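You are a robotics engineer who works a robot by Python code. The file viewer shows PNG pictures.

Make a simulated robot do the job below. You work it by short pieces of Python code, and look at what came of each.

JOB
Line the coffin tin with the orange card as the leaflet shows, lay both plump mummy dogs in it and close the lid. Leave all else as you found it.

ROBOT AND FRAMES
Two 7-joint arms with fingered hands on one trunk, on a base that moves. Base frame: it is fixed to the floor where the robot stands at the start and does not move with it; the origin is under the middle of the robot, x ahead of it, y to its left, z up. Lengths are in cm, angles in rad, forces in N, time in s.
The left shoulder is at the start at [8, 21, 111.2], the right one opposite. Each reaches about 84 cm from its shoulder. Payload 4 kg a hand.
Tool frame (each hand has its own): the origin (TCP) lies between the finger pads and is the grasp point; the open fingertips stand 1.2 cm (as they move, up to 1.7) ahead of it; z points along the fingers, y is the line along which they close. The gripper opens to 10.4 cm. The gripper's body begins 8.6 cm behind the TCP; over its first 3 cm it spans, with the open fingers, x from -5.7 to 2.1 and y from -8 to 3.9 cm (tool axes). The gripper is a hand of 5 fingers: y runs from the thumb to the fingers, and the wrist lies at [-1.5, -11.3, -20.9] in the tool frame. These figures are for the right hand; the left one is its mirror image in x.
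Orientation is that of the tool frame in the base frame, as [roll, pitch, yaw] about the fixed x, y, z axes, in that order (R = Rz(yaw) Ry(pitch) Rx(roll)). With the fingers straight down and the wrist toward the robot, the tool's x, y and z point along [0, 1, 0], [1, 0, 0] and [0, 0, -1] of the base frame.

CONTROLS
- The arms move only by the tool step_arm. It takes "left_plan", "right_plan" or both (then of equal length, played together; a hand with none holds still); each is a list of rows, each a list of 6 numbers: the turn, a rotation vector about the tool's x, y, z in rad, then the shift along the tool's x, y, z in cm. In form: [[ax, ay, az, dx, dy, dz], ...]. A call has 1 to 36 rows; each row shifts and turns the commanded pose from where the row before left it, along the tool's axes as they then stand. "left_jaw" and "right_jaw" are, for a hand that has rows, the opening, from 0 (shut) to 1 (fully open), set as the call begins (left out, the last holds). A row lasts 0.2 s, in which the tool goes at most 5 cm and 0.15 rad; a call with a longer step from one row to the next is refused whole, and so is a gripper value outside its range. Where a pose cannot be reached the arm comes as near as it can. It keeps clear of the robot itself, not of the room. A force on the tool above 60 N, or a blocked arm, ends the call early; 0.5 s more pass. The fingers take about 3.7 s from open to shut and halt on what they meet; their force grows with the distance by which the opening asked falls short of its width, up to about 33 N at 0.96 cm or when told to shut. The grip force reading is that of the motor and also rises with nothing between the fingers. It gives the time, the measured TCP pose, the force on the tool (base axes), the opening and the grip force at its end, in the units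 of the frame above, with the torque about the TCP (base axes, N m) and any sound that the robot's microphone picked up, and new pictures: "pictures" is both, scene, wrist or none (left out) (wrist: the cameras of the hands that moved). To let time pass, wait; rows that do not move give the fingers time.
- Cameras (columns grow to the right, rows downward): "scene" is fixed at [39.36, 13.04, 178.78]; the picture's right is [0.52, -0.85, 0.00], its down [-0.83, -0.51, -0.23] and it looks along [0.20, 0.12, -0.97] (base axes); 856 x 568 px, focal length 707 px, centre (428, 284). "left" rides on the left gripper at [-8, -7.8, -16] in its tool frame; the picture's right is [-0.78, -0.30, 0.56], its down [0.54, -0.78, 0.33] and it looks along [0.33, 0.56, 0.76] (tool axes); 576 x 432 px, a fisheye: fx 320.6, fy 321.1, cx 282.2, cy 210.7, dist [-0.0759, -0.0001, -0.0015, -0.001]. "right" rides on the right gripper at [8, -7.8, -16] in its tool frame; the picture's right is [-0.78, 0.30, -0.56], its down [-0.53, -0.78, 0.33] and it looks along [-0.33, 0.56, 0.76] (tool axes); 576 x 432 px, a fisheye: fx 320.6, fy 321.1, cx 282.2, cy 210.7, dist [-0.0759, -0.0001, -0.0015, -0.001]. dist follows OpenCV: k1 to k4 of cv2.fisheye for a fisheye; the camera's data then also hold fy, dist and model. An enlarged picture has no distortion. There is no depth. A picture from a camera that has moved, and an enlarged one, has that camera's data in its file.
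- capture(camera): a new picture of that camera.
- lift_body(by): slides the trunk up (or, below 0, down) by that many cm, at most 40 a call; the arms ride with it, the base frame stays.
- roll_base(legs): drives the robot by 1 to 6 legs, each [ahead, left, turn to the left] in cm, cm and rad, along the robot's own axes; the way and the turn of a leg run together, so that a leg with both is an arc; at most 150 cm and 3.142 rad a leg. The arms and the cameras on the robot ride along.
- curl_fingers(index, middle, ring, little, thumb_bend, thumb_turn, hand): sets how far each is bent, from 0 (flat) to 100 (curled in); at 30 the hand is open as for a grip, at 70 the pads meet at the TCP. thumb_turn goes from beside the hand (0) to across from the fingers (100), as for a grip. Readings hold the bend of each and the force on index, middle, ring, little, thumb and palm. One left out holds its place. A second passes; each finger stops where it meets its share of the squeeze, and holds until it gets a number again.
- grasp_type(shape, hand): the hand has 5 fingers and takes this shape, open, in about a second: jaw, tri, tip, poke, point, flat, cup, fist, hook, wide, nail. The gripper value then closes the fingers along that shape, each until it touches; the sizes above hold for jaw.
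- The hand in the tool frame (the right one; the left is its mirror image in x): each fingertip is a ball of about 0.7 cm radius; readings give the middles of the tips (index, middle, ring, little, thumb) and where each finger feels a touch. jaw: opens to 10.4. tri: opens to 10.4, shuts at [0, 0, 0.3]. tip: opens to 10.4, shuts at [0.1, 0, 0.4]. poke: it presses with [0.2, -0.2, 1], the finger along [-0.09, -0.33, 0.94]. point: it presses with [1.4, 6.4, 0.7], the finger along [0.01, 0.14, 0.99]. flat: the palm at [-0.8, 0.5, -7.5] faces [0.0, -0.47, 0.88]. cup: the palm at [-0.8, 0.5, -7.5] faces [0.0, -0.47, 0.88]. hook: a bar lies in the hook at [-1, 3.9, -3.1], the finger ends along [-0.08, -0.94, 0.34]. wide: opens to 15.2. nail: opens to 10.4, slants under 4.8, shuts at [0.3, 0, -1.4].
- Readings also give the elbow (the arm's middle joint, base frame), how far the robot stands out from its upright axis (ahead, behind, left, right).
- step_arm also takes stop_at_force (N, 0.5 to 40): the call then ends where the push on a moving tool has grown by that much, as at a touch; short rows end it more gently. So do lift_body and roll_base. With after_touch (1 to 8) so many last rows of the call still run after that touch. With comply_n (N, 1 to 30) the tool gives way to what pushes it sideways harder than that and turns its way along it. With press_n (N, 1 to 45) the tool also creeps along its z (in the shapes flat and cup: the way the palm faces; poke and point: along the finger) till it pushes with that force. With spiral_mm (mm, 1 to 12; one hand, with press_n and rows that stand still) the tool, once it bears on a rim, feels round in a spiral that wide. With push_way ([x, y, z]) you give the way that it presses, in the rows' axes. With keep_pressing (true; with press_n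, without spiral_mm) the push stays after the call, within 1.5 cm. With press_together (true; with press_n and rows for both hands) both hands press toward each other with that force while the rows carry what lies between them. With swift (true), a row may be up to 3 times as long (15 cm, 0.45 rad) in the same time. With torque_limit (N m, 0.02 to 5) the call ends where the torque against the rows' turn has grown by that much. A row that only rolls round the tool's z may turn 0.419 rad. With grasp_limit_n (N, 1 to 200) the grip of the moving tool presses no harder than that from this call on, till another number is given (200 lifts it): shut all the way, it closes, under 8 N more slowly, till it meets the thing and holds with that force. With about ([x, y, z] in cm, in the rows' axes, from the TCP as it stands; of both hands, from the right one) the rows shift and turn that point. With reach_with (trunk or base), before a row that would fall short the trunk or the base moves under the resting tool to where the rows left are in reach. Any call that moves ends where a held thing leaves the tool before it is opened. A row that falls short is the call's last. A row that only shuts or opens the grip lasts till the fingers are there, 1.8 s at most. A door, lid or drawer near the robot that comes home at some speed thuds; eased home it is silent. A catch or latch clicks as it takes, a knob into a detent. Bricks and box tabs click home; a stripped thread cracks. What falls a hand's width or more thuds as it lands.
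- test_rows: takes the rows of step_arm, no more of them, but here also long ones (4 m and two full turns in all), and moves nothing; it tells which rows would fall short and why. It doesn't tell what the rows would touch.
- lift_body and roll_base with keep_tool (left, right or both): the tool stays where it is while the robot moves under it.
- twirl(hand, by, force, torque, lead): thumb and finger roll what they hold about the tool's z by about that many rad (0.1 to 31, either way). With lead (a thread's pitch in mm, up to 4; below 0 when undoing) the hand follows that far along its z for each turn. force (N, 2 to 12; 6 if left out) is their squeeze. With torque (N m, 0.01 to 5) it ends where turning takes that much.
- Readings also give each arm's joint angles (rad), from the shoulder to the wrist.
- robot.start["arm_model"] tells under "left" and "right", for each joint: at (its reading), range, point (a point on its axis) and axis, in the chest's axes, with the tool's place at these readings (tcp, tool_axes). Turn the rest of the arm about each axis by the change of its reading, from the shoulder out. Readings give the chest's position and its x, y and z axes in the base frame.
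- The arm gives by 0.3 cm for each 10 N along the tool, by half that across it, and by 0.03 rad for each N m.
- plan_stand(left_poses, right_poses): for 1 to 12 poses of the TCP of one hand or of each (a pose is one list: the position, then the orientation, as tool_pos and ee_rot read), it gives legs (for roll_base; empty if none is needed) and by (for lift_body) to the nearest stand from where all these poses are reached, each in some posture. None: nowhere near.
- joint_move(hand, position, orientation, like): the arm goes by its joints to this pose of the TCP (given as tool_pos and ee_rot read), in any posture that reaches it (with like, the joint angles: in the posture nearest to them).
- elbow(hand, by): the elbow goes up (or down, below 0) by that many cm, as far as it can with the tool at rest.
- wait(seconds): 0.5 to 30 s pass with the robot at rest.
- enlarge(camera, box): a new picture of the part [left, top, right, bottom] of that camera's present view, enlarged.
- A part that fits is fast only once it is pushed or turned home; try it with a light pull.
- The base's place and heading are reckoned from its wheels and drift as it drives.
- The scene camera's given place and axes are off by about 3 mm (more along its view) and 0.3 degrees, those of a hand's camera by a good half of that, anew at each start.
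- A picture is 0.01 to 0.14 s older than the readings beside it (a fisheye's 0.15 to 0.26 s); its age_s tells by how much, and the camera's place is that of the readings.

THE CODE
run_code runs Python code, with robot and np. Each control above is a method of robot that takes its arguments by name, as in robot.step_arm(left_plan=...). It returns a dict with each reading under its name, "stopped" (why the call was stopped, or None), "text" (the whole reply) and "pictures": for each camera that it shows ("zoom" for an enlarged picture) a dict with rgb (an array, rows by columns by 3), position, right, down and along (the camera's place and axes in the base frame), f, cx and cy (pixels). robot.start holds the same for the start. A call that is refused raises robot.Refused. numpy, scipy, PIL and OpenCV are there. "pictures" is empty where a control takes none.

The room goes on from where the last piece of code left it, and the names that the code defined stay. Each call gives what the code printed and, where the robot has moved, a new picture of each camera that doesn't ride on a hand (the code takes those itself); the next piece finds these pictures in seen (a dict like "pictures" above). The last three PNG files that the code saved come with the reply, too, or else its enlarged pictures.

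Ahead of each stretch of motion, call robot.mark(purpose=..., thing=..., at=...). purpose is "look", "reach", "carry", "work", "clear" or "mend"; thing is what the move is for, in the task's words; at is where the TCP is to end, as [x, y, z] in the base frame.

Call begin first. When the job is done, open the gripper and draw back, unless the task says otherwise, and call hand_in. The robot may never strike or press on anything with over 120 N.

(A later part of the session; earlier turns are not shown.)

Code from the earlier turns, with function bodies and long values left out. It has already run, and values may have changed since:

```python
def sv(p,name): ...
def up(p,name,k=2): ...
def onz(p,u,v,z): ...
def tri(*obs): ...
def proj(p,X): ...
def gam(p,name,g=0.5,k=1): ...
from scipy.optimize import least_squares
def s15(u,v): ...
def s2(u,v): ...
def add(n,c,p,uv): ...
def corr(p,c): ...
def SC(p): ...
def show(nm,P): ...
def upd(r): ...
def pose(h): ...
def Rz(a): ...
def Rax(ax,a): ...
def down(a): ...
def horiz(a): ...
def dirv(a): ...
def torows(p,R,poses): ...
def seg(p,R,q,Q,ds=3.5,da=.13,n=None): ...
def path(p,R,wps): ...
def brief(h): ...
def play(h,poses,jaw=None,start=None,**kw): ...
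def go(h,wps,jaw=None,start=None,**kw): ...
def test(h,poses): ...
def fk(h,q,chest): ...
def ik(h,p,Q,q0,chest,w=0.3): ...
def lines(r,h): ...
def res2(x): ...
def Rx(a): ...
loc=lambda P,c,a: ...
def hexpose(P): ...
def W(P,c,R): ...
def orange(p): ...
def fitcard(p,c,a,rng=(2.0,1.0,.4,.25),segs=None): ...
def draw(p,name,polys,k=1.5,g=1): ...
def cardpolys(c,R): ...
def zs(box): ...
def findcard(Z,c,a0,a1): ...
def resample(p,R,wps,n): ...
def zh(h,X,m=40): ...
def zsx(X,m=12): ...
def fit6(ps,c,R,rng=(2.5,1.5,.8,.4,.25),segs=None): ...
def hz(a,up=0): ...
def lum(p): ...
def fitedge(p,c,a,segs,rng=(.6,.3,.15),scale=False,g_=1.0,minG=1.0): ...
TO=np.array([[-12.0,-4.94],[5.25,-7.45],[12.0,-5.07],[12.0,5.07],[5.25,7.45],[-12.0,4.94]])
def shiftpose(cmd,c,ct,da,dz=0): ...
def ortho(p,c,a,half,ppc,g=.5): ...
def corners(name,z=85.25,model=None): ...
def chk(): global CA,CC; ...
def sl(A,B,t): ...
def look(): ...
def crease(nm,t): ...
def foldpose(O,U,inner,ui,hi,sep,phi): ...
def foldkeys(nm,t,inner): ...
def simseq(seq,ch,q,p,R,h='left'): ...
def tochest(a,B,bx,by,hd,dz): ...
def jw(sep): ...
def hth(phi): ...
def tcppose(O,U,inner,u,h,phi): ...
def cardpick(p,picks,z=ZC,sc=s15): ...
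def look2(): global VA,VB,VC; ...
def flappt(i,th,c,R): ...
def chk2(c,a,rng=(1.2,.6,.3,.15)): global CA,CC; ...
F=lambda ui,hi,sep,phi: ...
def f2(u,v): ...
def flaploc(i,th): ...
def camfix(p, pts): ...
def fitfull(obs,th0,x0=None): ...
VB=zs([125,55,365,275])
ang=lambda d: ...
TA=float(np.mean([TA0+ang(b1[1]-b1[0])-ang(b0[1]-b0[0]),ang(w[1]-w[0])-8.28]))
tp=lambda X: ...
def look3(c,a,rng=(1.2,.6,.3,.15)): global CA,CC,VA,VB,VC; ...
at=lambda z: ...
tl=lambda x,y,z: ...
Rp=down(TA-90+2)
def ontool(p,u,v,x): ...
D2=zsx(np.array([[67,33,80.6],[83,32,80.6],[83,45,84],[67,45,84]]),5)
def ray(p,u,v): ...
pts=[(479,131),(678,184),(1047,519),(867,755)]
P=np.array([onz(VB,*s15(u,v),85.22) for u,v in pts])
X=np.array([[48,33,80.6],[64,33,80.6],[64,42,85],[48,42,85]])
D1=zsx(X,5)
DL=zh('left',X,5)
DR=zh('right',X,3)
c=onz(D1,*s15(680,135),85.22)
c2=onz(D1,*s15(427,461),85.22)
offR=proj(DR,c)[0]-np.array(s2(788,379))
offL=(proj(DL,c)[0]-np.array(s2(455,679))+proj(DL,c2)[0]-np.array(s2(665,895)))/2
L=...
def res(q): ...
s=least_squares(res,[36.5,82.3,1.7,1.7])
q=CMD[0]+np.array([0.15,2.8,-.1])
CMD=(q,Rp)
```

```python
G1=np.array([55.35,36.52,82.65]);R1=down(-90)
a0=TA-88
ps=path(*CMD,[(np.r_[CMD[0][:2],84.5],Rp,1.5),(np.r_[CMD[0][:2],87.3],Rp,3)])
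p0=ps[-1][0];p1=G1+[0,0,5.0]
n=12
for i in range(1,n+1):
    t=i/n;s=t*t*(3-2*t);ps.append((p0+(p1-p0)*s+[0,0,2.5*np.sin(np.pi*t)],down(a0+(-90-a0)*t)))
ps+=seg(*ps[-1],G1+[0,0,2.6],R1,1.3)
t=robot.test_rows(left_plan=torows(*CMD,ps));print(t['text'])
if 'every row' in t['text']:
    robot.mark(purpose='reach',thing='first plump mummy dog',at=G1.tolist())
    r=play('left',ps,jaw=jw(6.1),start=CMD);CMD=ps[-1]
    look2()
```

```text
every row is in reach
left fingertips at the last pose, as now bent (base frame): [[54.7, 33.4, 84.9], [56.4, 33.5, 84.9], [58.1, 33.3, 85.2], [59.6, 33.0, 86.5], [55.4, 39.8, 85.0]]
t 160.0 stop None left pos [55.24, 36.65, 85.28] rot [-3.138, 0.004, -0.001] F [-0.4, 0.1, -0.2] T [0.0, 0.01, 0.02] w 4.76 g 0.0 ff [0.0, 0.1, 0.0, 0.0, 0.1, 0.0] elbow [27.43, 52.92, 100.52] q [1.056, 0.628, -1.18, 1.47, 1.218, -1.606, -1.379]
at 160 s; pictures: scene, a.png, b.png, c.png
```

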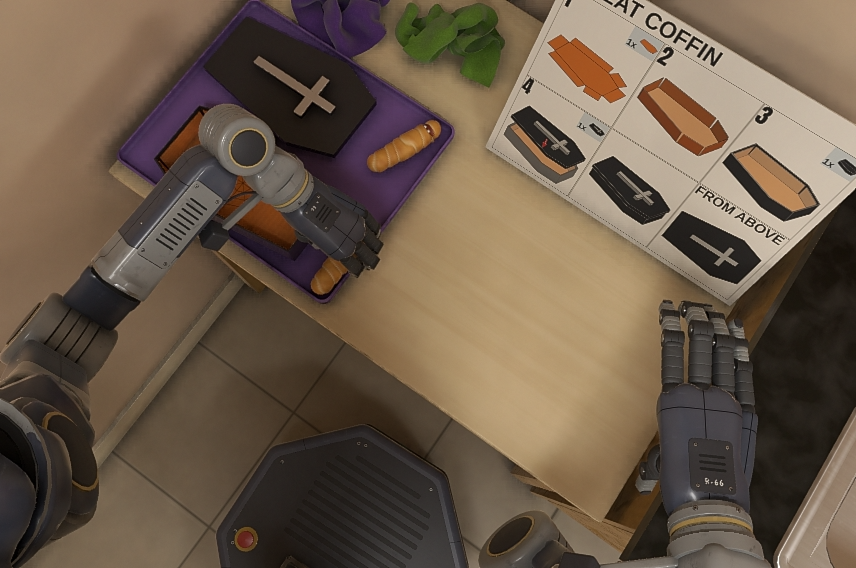

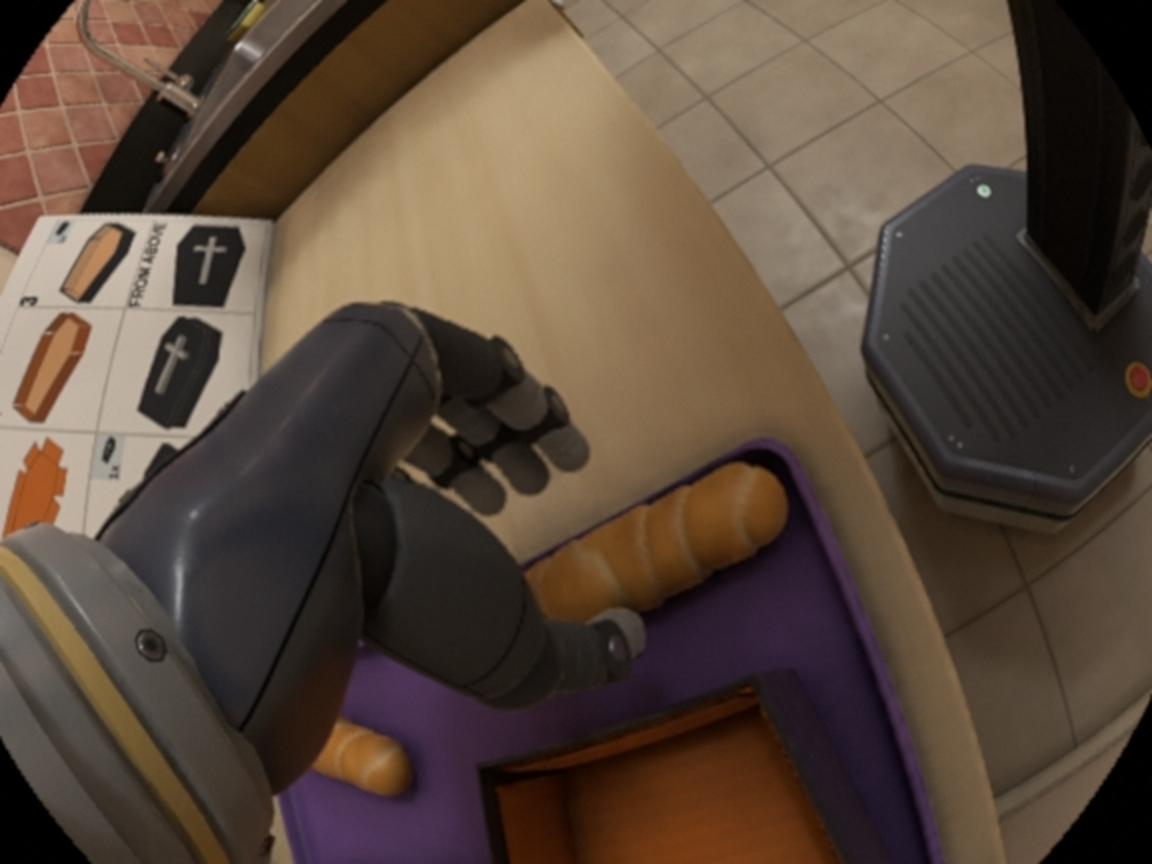

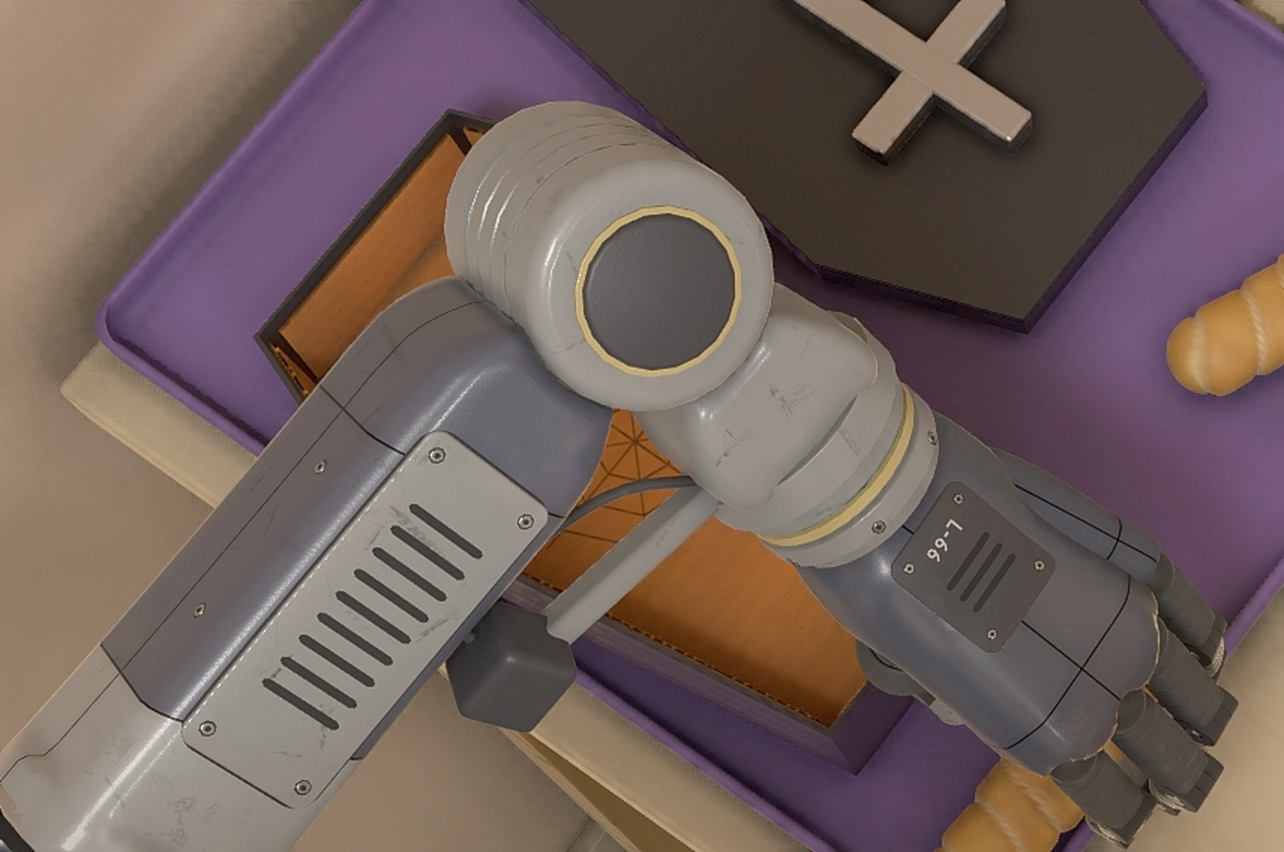

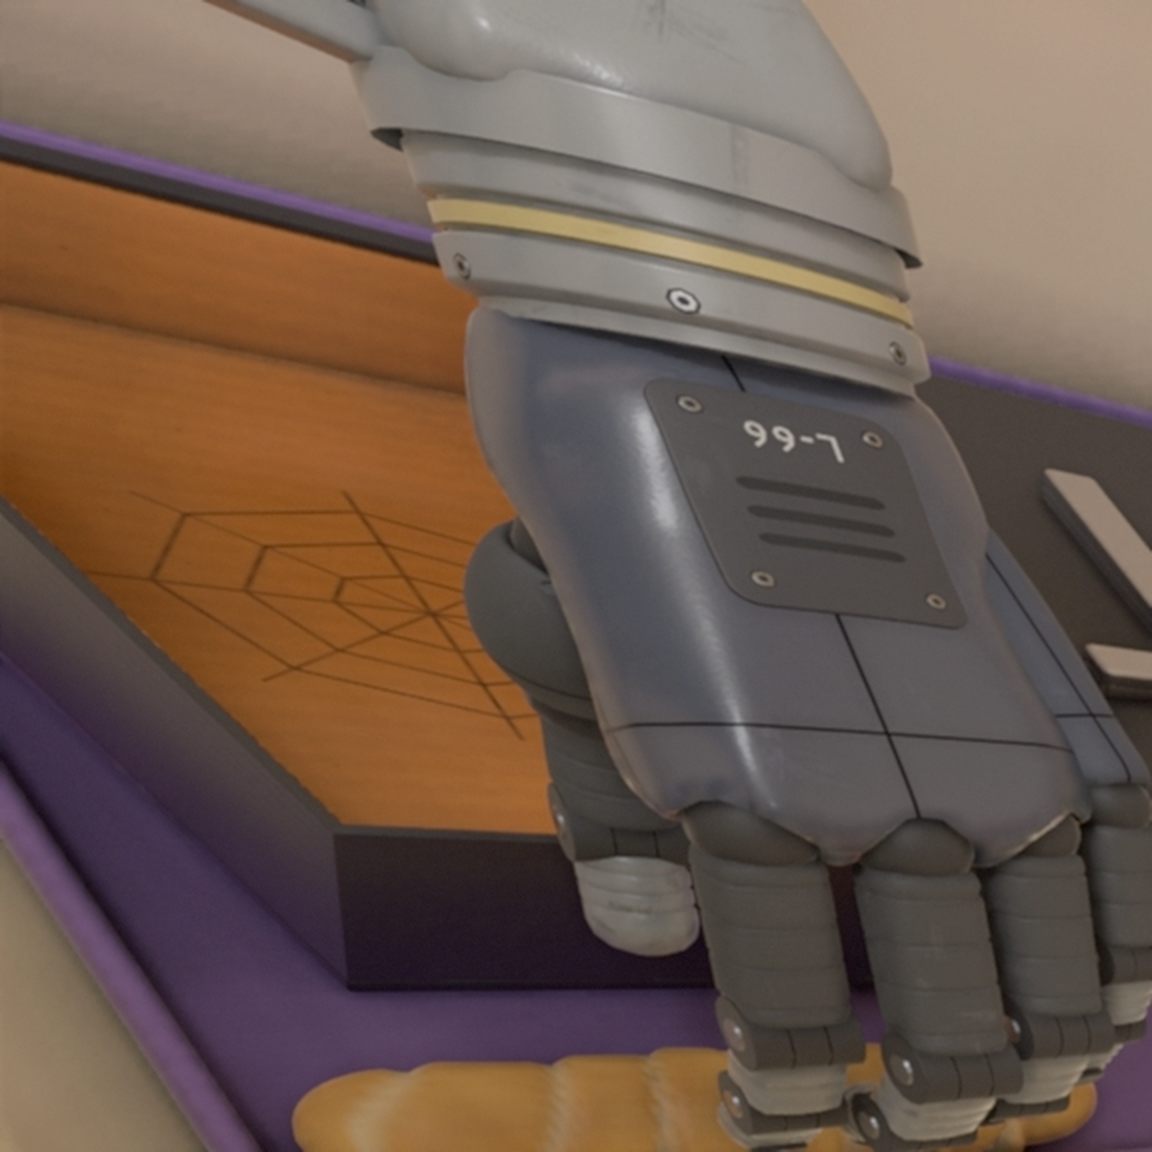

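```python
pts=[(447,110),(645,162),(1012,497),(832,734),(254,337)]
P=np.array([onz(VB,*s15(u,v),85.22) for u,v in pts]);M=TO[[2,1,0,5,3]]
s=least_squares(lambda q:(W(M,np.r_[q[:2],85.22],Rz(q[2]))-P)[:,:2].ravel(),[57.7,54,87]);print(s.x,s.fun.round(2))
TC=np.r_[s.x[:2],85.22];TA=s.x[2]
G1=np.array([55.45,36.5,82.5])
r=go('left',[(G1,R1,.6)],start=CMD,stop_at_force=4)
CMD=(G1,R1) if not r['stopped'] else pose('left')
if pose('left')[0][2]<82.95:
    r=play('left',[CMD]*2,jaw=jw(3.2),start=CMD,grasp_limit_n=8)
lines(r,'left');look2()
```

```text
[57.73 54.13 86.84] [ 0.01  0.06  0.06 -0.04  0.05 -0.07 -0.04  0.02 -0.07  0.03]
t 161.5 stop None left pos [55.55, 36.48, 82.55] rot [-3.138, 0.002, 0.001] F [-0.2, 0.0, -0.6] T [-0.01, 0.02, 0.0] w 4.76 g 0.1 ff [0.0, 0.0, 0.0, 0.0, 0.0, 0.0] elbow [27.1, 52.2, 99.67] q [1.051, 0.597, -1.194, 1.403, 1.189, -1.557, -1.442]
t 162.8 stop None left pos [55.5, 36.42, 82.67] rot [-3.14, 0.002, -0.001] F [-0.6, -2.0, 2.1] T [-0.04, -0.03, -0.07] w 2.87 g 8.0 ff [4.2, 3.4, 1.6, 0.0, 5.7, 0.0] elbow [27.1, 52.2, 99.67] q [1.051, 0.597, -1.194, 1.405, 1.19, -1.559, -1.442]
clock: 162.8
left_tool_pos: [55.5, 36.42, 82.67]
left_ee_rot: [-3.14, 0.002, -0.001]
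left_wrist_force: [-0.6, -2.0, 2.1]
left_mean force: [0.03, -1.36, 1.31]
left_wrist_torque: [-0.04, -0.03, -0.07]
left_grip_width: 2.87
left_grasp_force: 8.0
left_shape: jaw
left_bend: [59.0, 58.0, 61.0, 63.0, 59.0, 100.0]
left_finger forces: [4.2, 3.4, 1.6, 0.0, 5.7, 0.0]
left_fingertips: [[-0.59, 2.11, 0.43], [1.12, 2.3, 0.44], [2.77, 1.91, -0.02], [4.22, 1.91, -1.14], [0.0, -2.26, 0.2]]
left_touch: [[-0.51, 1.72, 0.62], [1.4, 2.14, 1.04], [2.68, 1.55, 0.21], -, [-0.07, -1.66, 0.5]]
left_joint angles: [1.051, 0.597, -1.194, 1.405, 1.19, -1.559, -1.442]
left_elbow: [27.1, 52.2, 99.67]
left joints allow a turn about the tool's z of: [2.269, -2.967]
robot x, y, heading: [12.79, 16.17, -0.0]
chest position: [13.0, 16.05, 125.25]
at 163 s; pictures: scene, a.png, b.png, c.png
```

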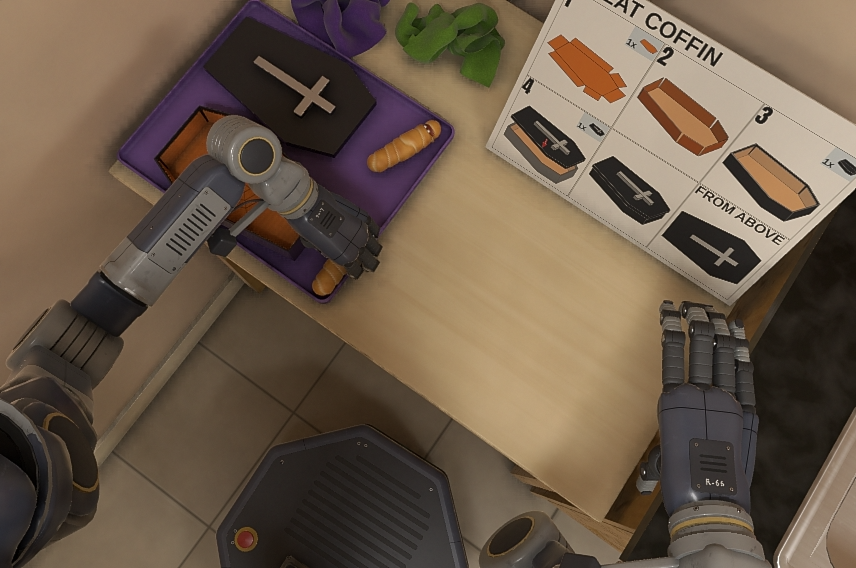

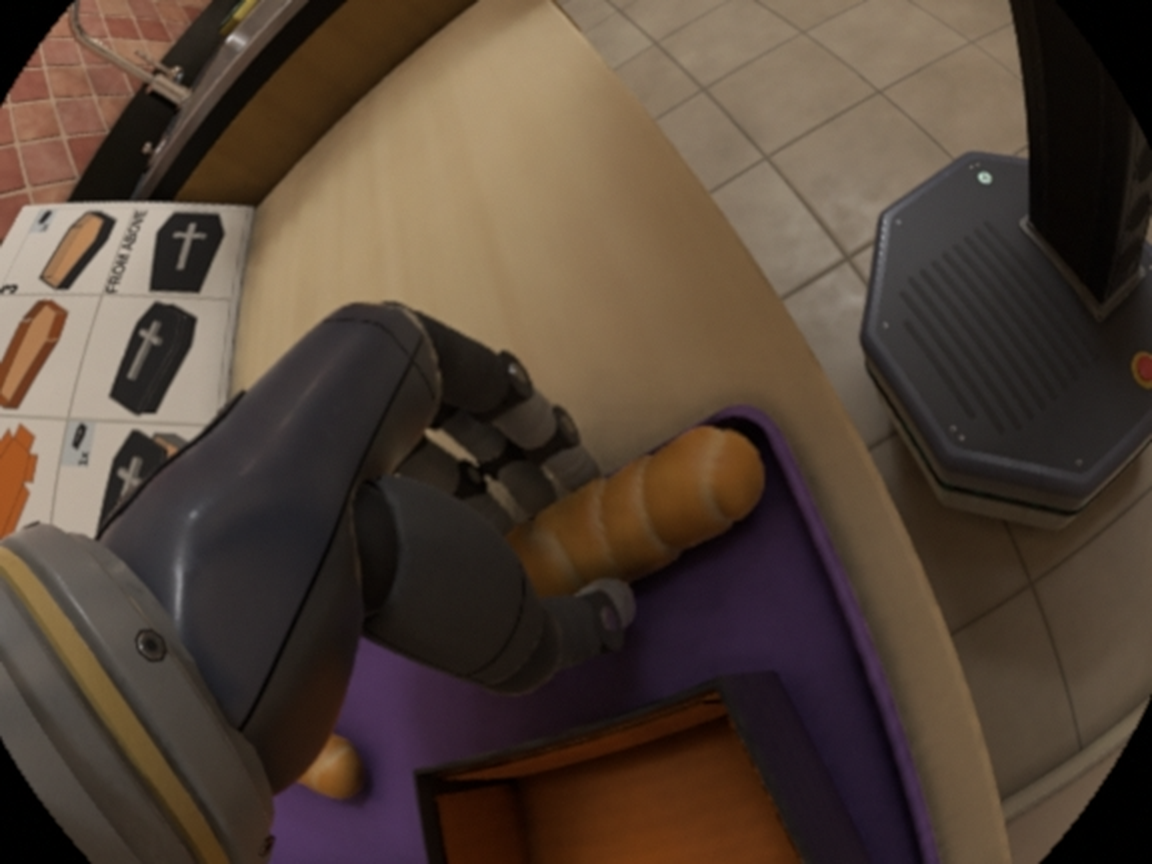

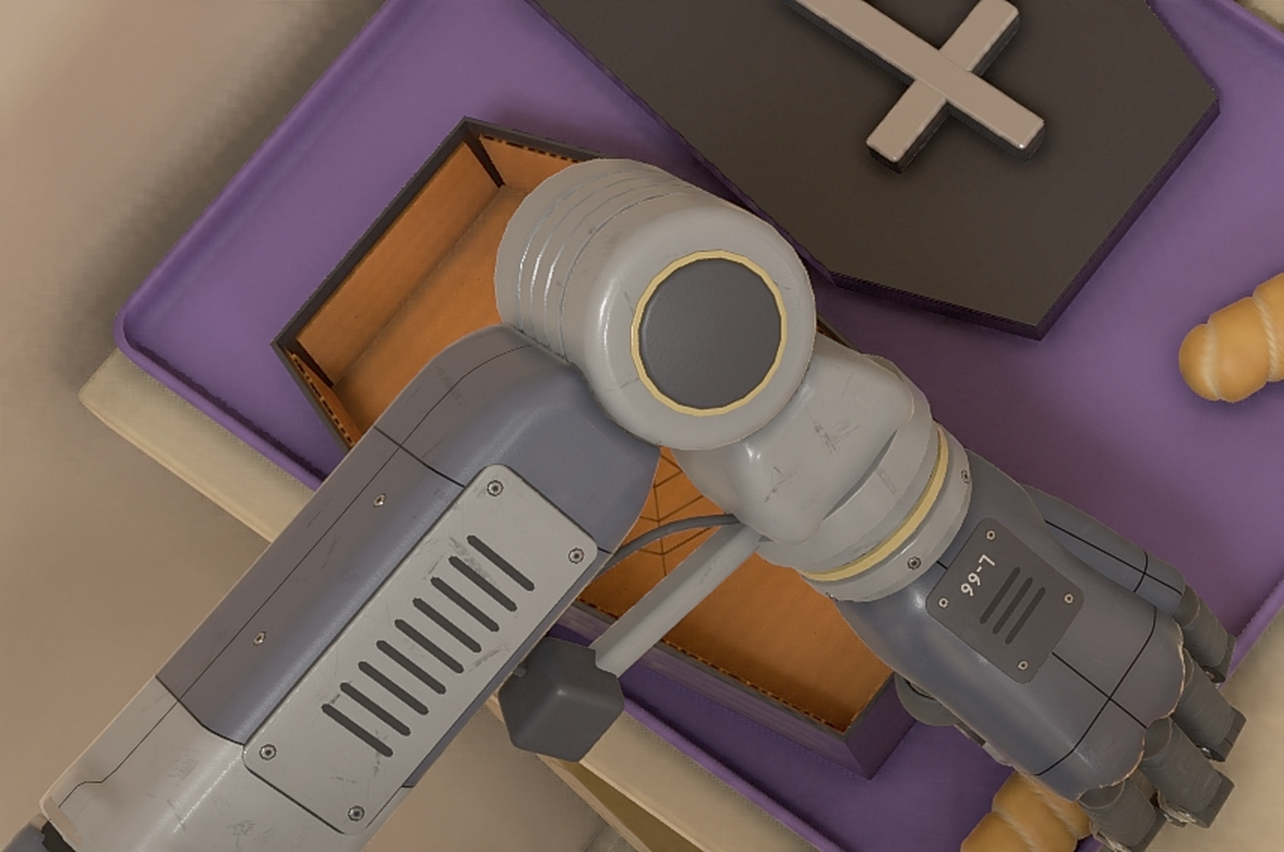

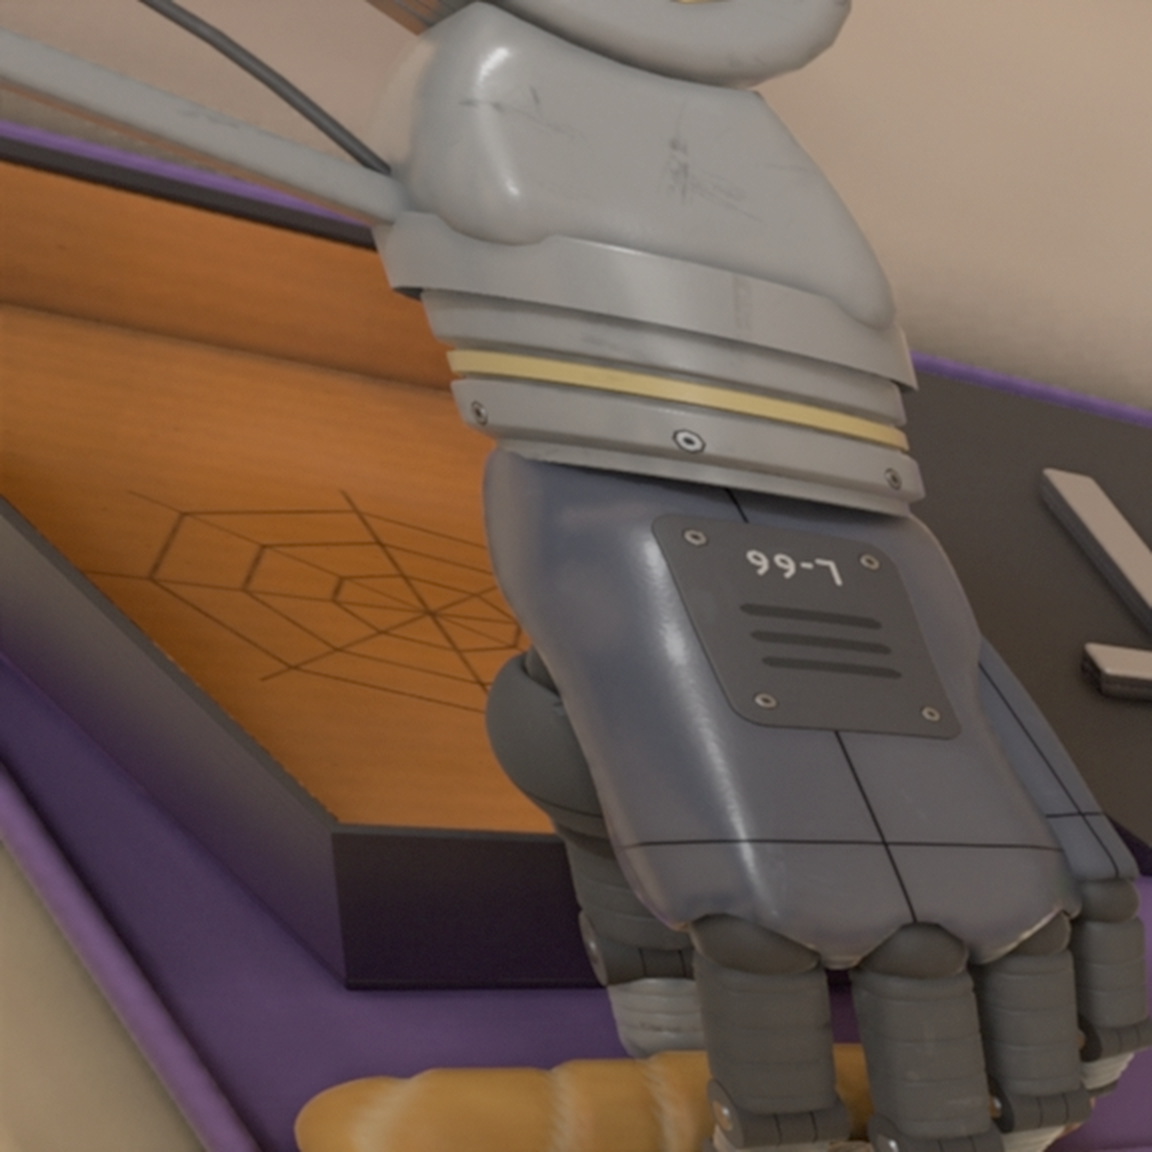

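```python
SK=22
P1=tl(-4.65,.7,83.0);aP=TA-90+SK;RP=down(aP)
robot.mark(purpose='carry',thing='first plump mummy dog',at=P1.tolist())
ps=path(*CMD,[(G1+[0,0,1.4],R1,.7),(G1+[0,0,6.0],R1,1.6)])
p0=ps[-1][0];p1=np.r_[P1[:2],88.3];n=15
for i in range(1,n+1):
    t=i/n;s=t*t*(3-2*t);ps.append((p0+(p1-p0)*s+[0,0,1.5*np.sin(np.pi*t)],down(-90+(aP+90)*t)))
ps+=seg(*ps[-1],np.r_[P1[:2],86.5],RP,1)
t=robot.test_rows(left_plan=torows(*CMD,ps));print(t['text'])
if 'every row' in t['text']:
    r=play('left',ps,start=CMD);CMD=ps[-1] if not r['stopped'] else pose('left')
    lines(r,'left');look2()
```

```text
every row is in reach
left fingertips at the last pose, as now bent (base frame): [[58.9, 49.6, 86.2], [58.5, 51.2, 86.2], [57.7, 52.8, 86.6], [57.1, 54.1, 87.8], [54.6, 48.8, 86.3]]
t 168.0 stop None left pos [56.83, 49.46, 86.73] rot [-3.138, -0.002, 1.899] F [-0.2, 0.1, 0.2] T [-0.04, 0.01, 0.01] w 2.54 g 8.0 ff [3.6, 1.4, 1.4, 0.1, 6.5, 0.0] elbow [19.32, 38.61, 95.21] q [1.408, 0.079, -1.066, 1.895, 0.066, -1.288, 0.007]
clock: 168.0
left_tool_pos: [56.83, 49.46, 86.73]
left_ee_rot: [-3.138, -0.002, 1.899]
left_wrist_force: [-0.2, 0.1, 0.2]
left_wrist_torque: [-0.04, 0.01, 0.01]
left_grip_width: 2.54
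left_grasp_force: 8.0
left_shape: jaw
left_bend: [60.0, 59.0, 61.0, 65.0, 60.0, 100.0]
left_finger forces: [3.6, 1.4, 1.4, 0.1, 6.5, 0.0]
left_fingertips: [[-0.59, 2.11, 0.43], [1.01, 2.08, 0.41], [2.73, 1.87, -0.08], [4.36, 1.63, -1.25], [0.0, -2.26, 0.2]]
left_touch: [[-0.61, 1.63, 0.57], [1.02, 1.61, 0.72], [2.72, 1.44, 0.25], -, [0.03, -1.68, 0.53]]
left_joint angles: [1.408, 0.079, -1.066, 1.895, 0.066, -1.288, 0.007]
left_elbow: [19.32, 38.61, 95.21]
left joints allow a turn about the tool's z of: [3.665, -1.396]
robot x, y, heading: [12.79, 16.17, 0.002]
chest position: [13.01, 16.04, 125.17]
at 168 s; pictures: scene, a.png, b.png, c.png
```

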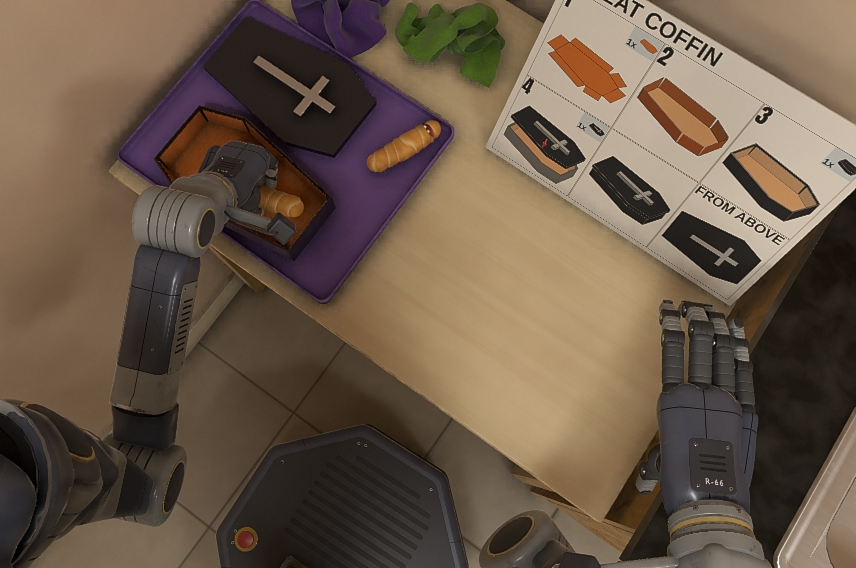

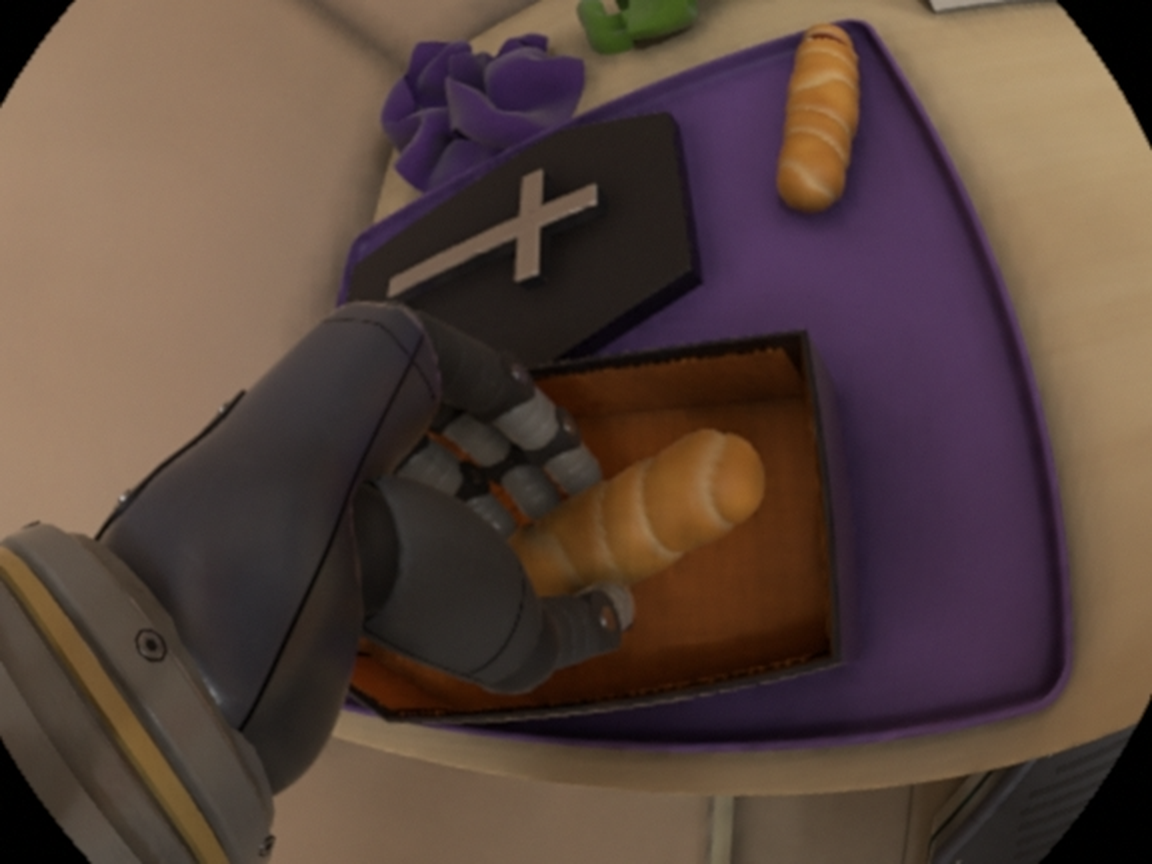

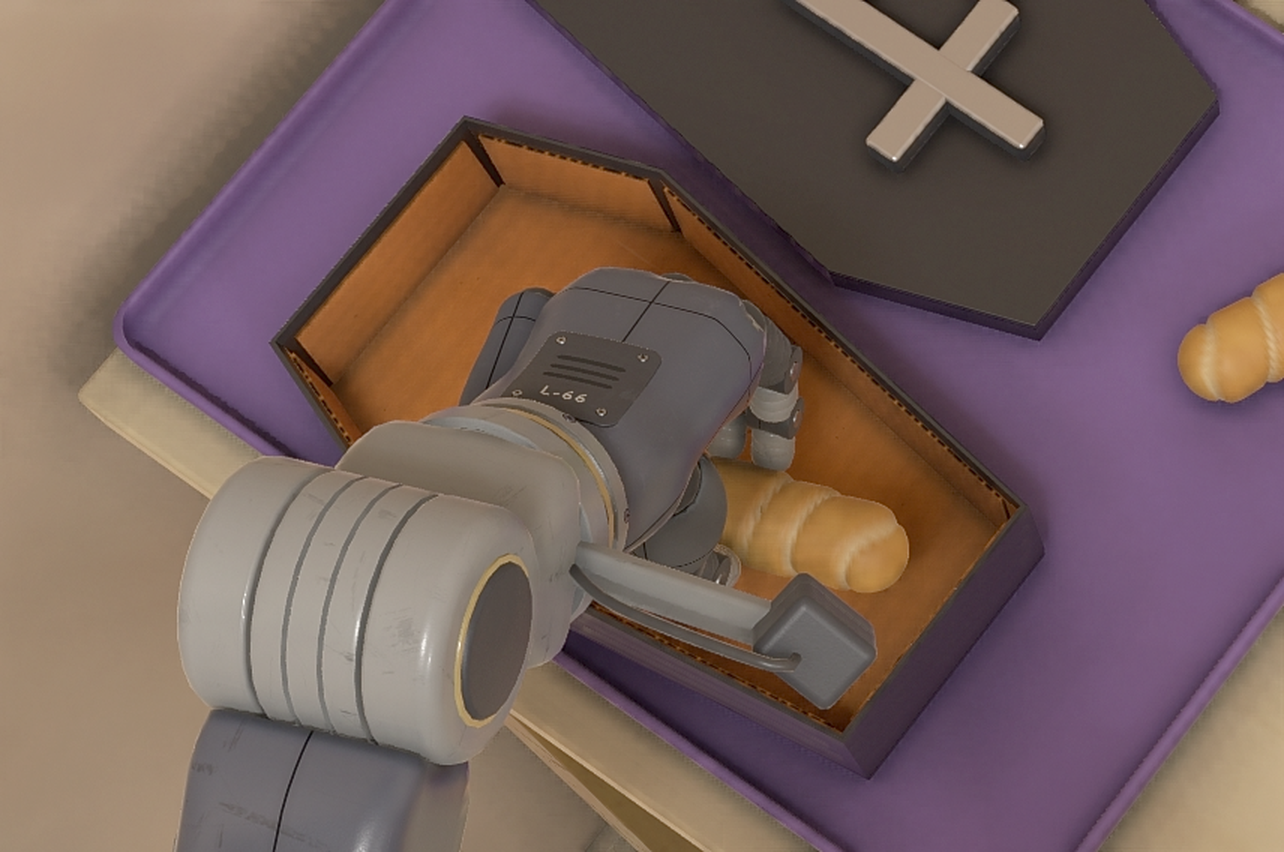

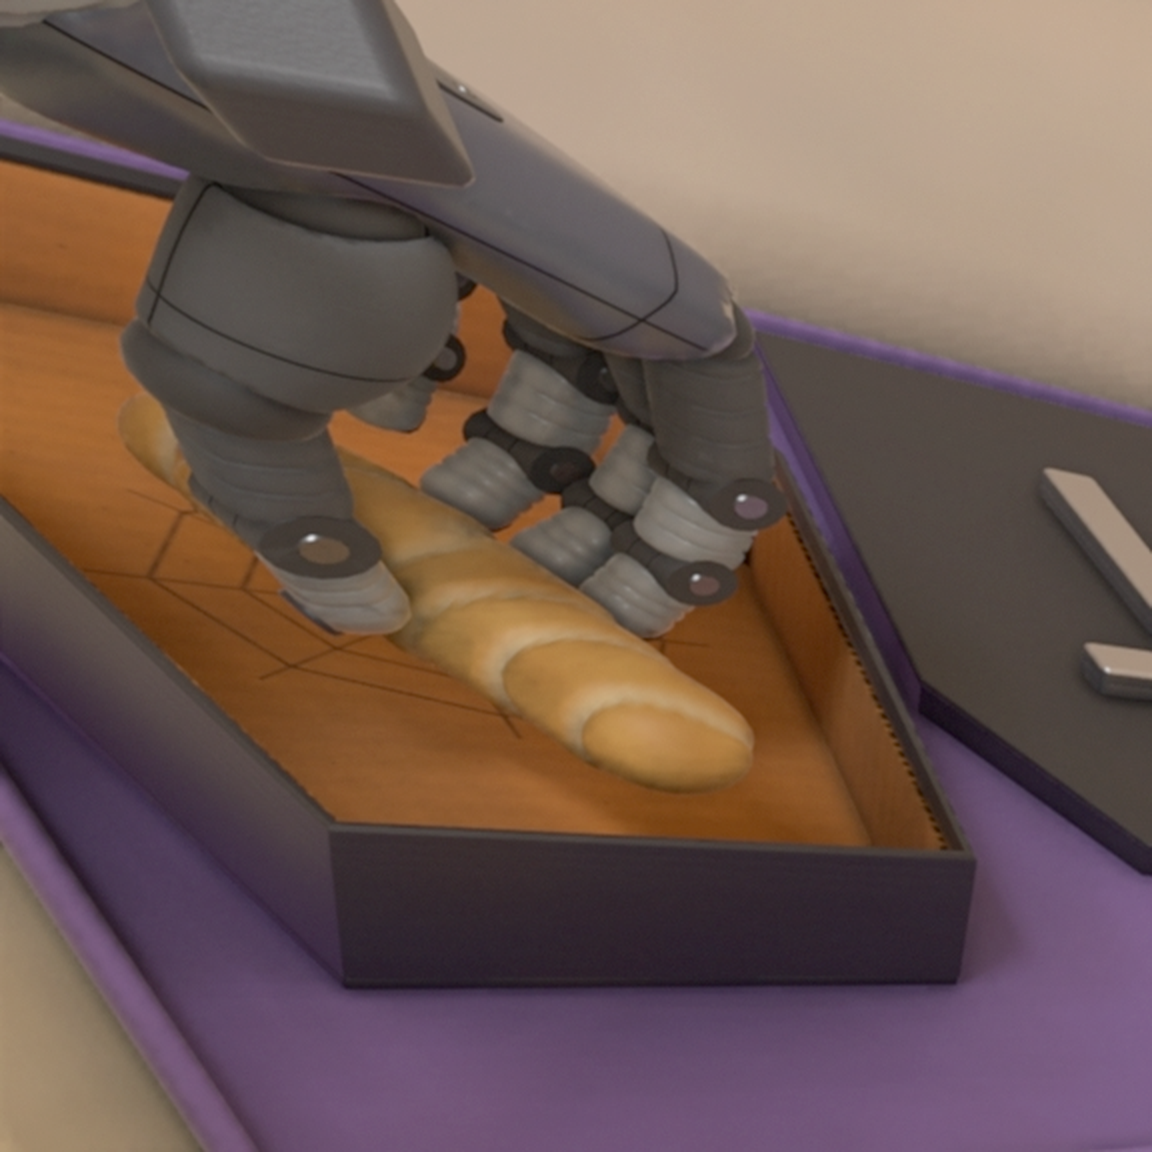

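```python
P1=tl(-5.0,.7,82.8)
r=go('left',[(np.r_[P1[:2],84],RP,.5),(P1,RP,.3)],start=CMD,stop_at_force=3)
CMD=(P1,RP) if not r['stopped'] else pose('left')
if pose('left')[0][2]<83.35:
    robot.mark(purpose='clear',thing='first plump mummy dog',at=[P1[0],P1[1],87.5])
    r=play('left',[CMD]*2,jaw=jw(5.6),start=CMD)
lines(r,'left');look2()
```

```text
t 170.8 stop stopped in row 11 (left hand): the force on the tool changed by as much as was asked; the commanded pose now lies on the row's line, as far along as the tool got left pos [56.66, 49.23, 83.22] rot [-3.14, -0.004, 1.896] F [0.0, 0.0, 0.2] T [0.03, -0.01, -0.02] w 2.63 g 8.1 ff [3.8, 1.6, 1.5, 0.1, 6.8, 0.0] elbow [19.14, 35.81, 95.2] q [1.424, -0.017, -1.033, 1.822, 0.028, -1.169, -0.075]
t 172.1 stop None left pos [56.69, 49.1, 83.22] rot [-3.14, -0.002, 1.896] F [0.3, 0.0, -0.4] T [0.01, 0.0, 0.0] w 3.97 g 0.0 ff [0.0, 0.1, 0.0, 0.0, 0.0, 0.1] elbow [18.87, 35.6, 95.33] q [1.424, -0.019, -1.033, 1.82, 0.026, -1.168, -0.075]
clock: 172.1
left_tool_pos: [56.69, 49.1, 83.22]
left_ee_rot: [-3.14, -0.002, 1.896]
left_wrist_force: [0.3, 0.0, -0.4]
left_mean force: [-0.03, 0.21, 0.24]
left_wrist_torque: [0.01, 0.0, 0.0]
left_grip_width: 3.97
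left_grasp_force: 0.0
left_shape: jaw
left_bend: [54.0, 54.0, 54.0, 54.0, 54.0, 100.0]
left_finger forces: [0.0, 0.1, 0.0, 0.0, 0.0, 0.1]
left_fingertips: [[-0.54, 2.78, 0.46], [0.99, 2.8, 0.39], [2.71, 2.88, 0.03], [4.25, 3.11, -1.23], [-0.07, -2.93, 0.34]]
left_joint angles: [1.424, -0.019, -1.033, 1.82, 0.026, -1.168, -0.075]
left_elbow: [18.87, 35.6, 95.33]
left joints allow a turn about the tool's z of: [3.665, -1.571]
robot x, y, heading: [12.79, 16.17, 0.002]
chest position: [13.0, 16.03, 125.17]
at 172 s; pictures: scene, a.png, b.png, c.png
```

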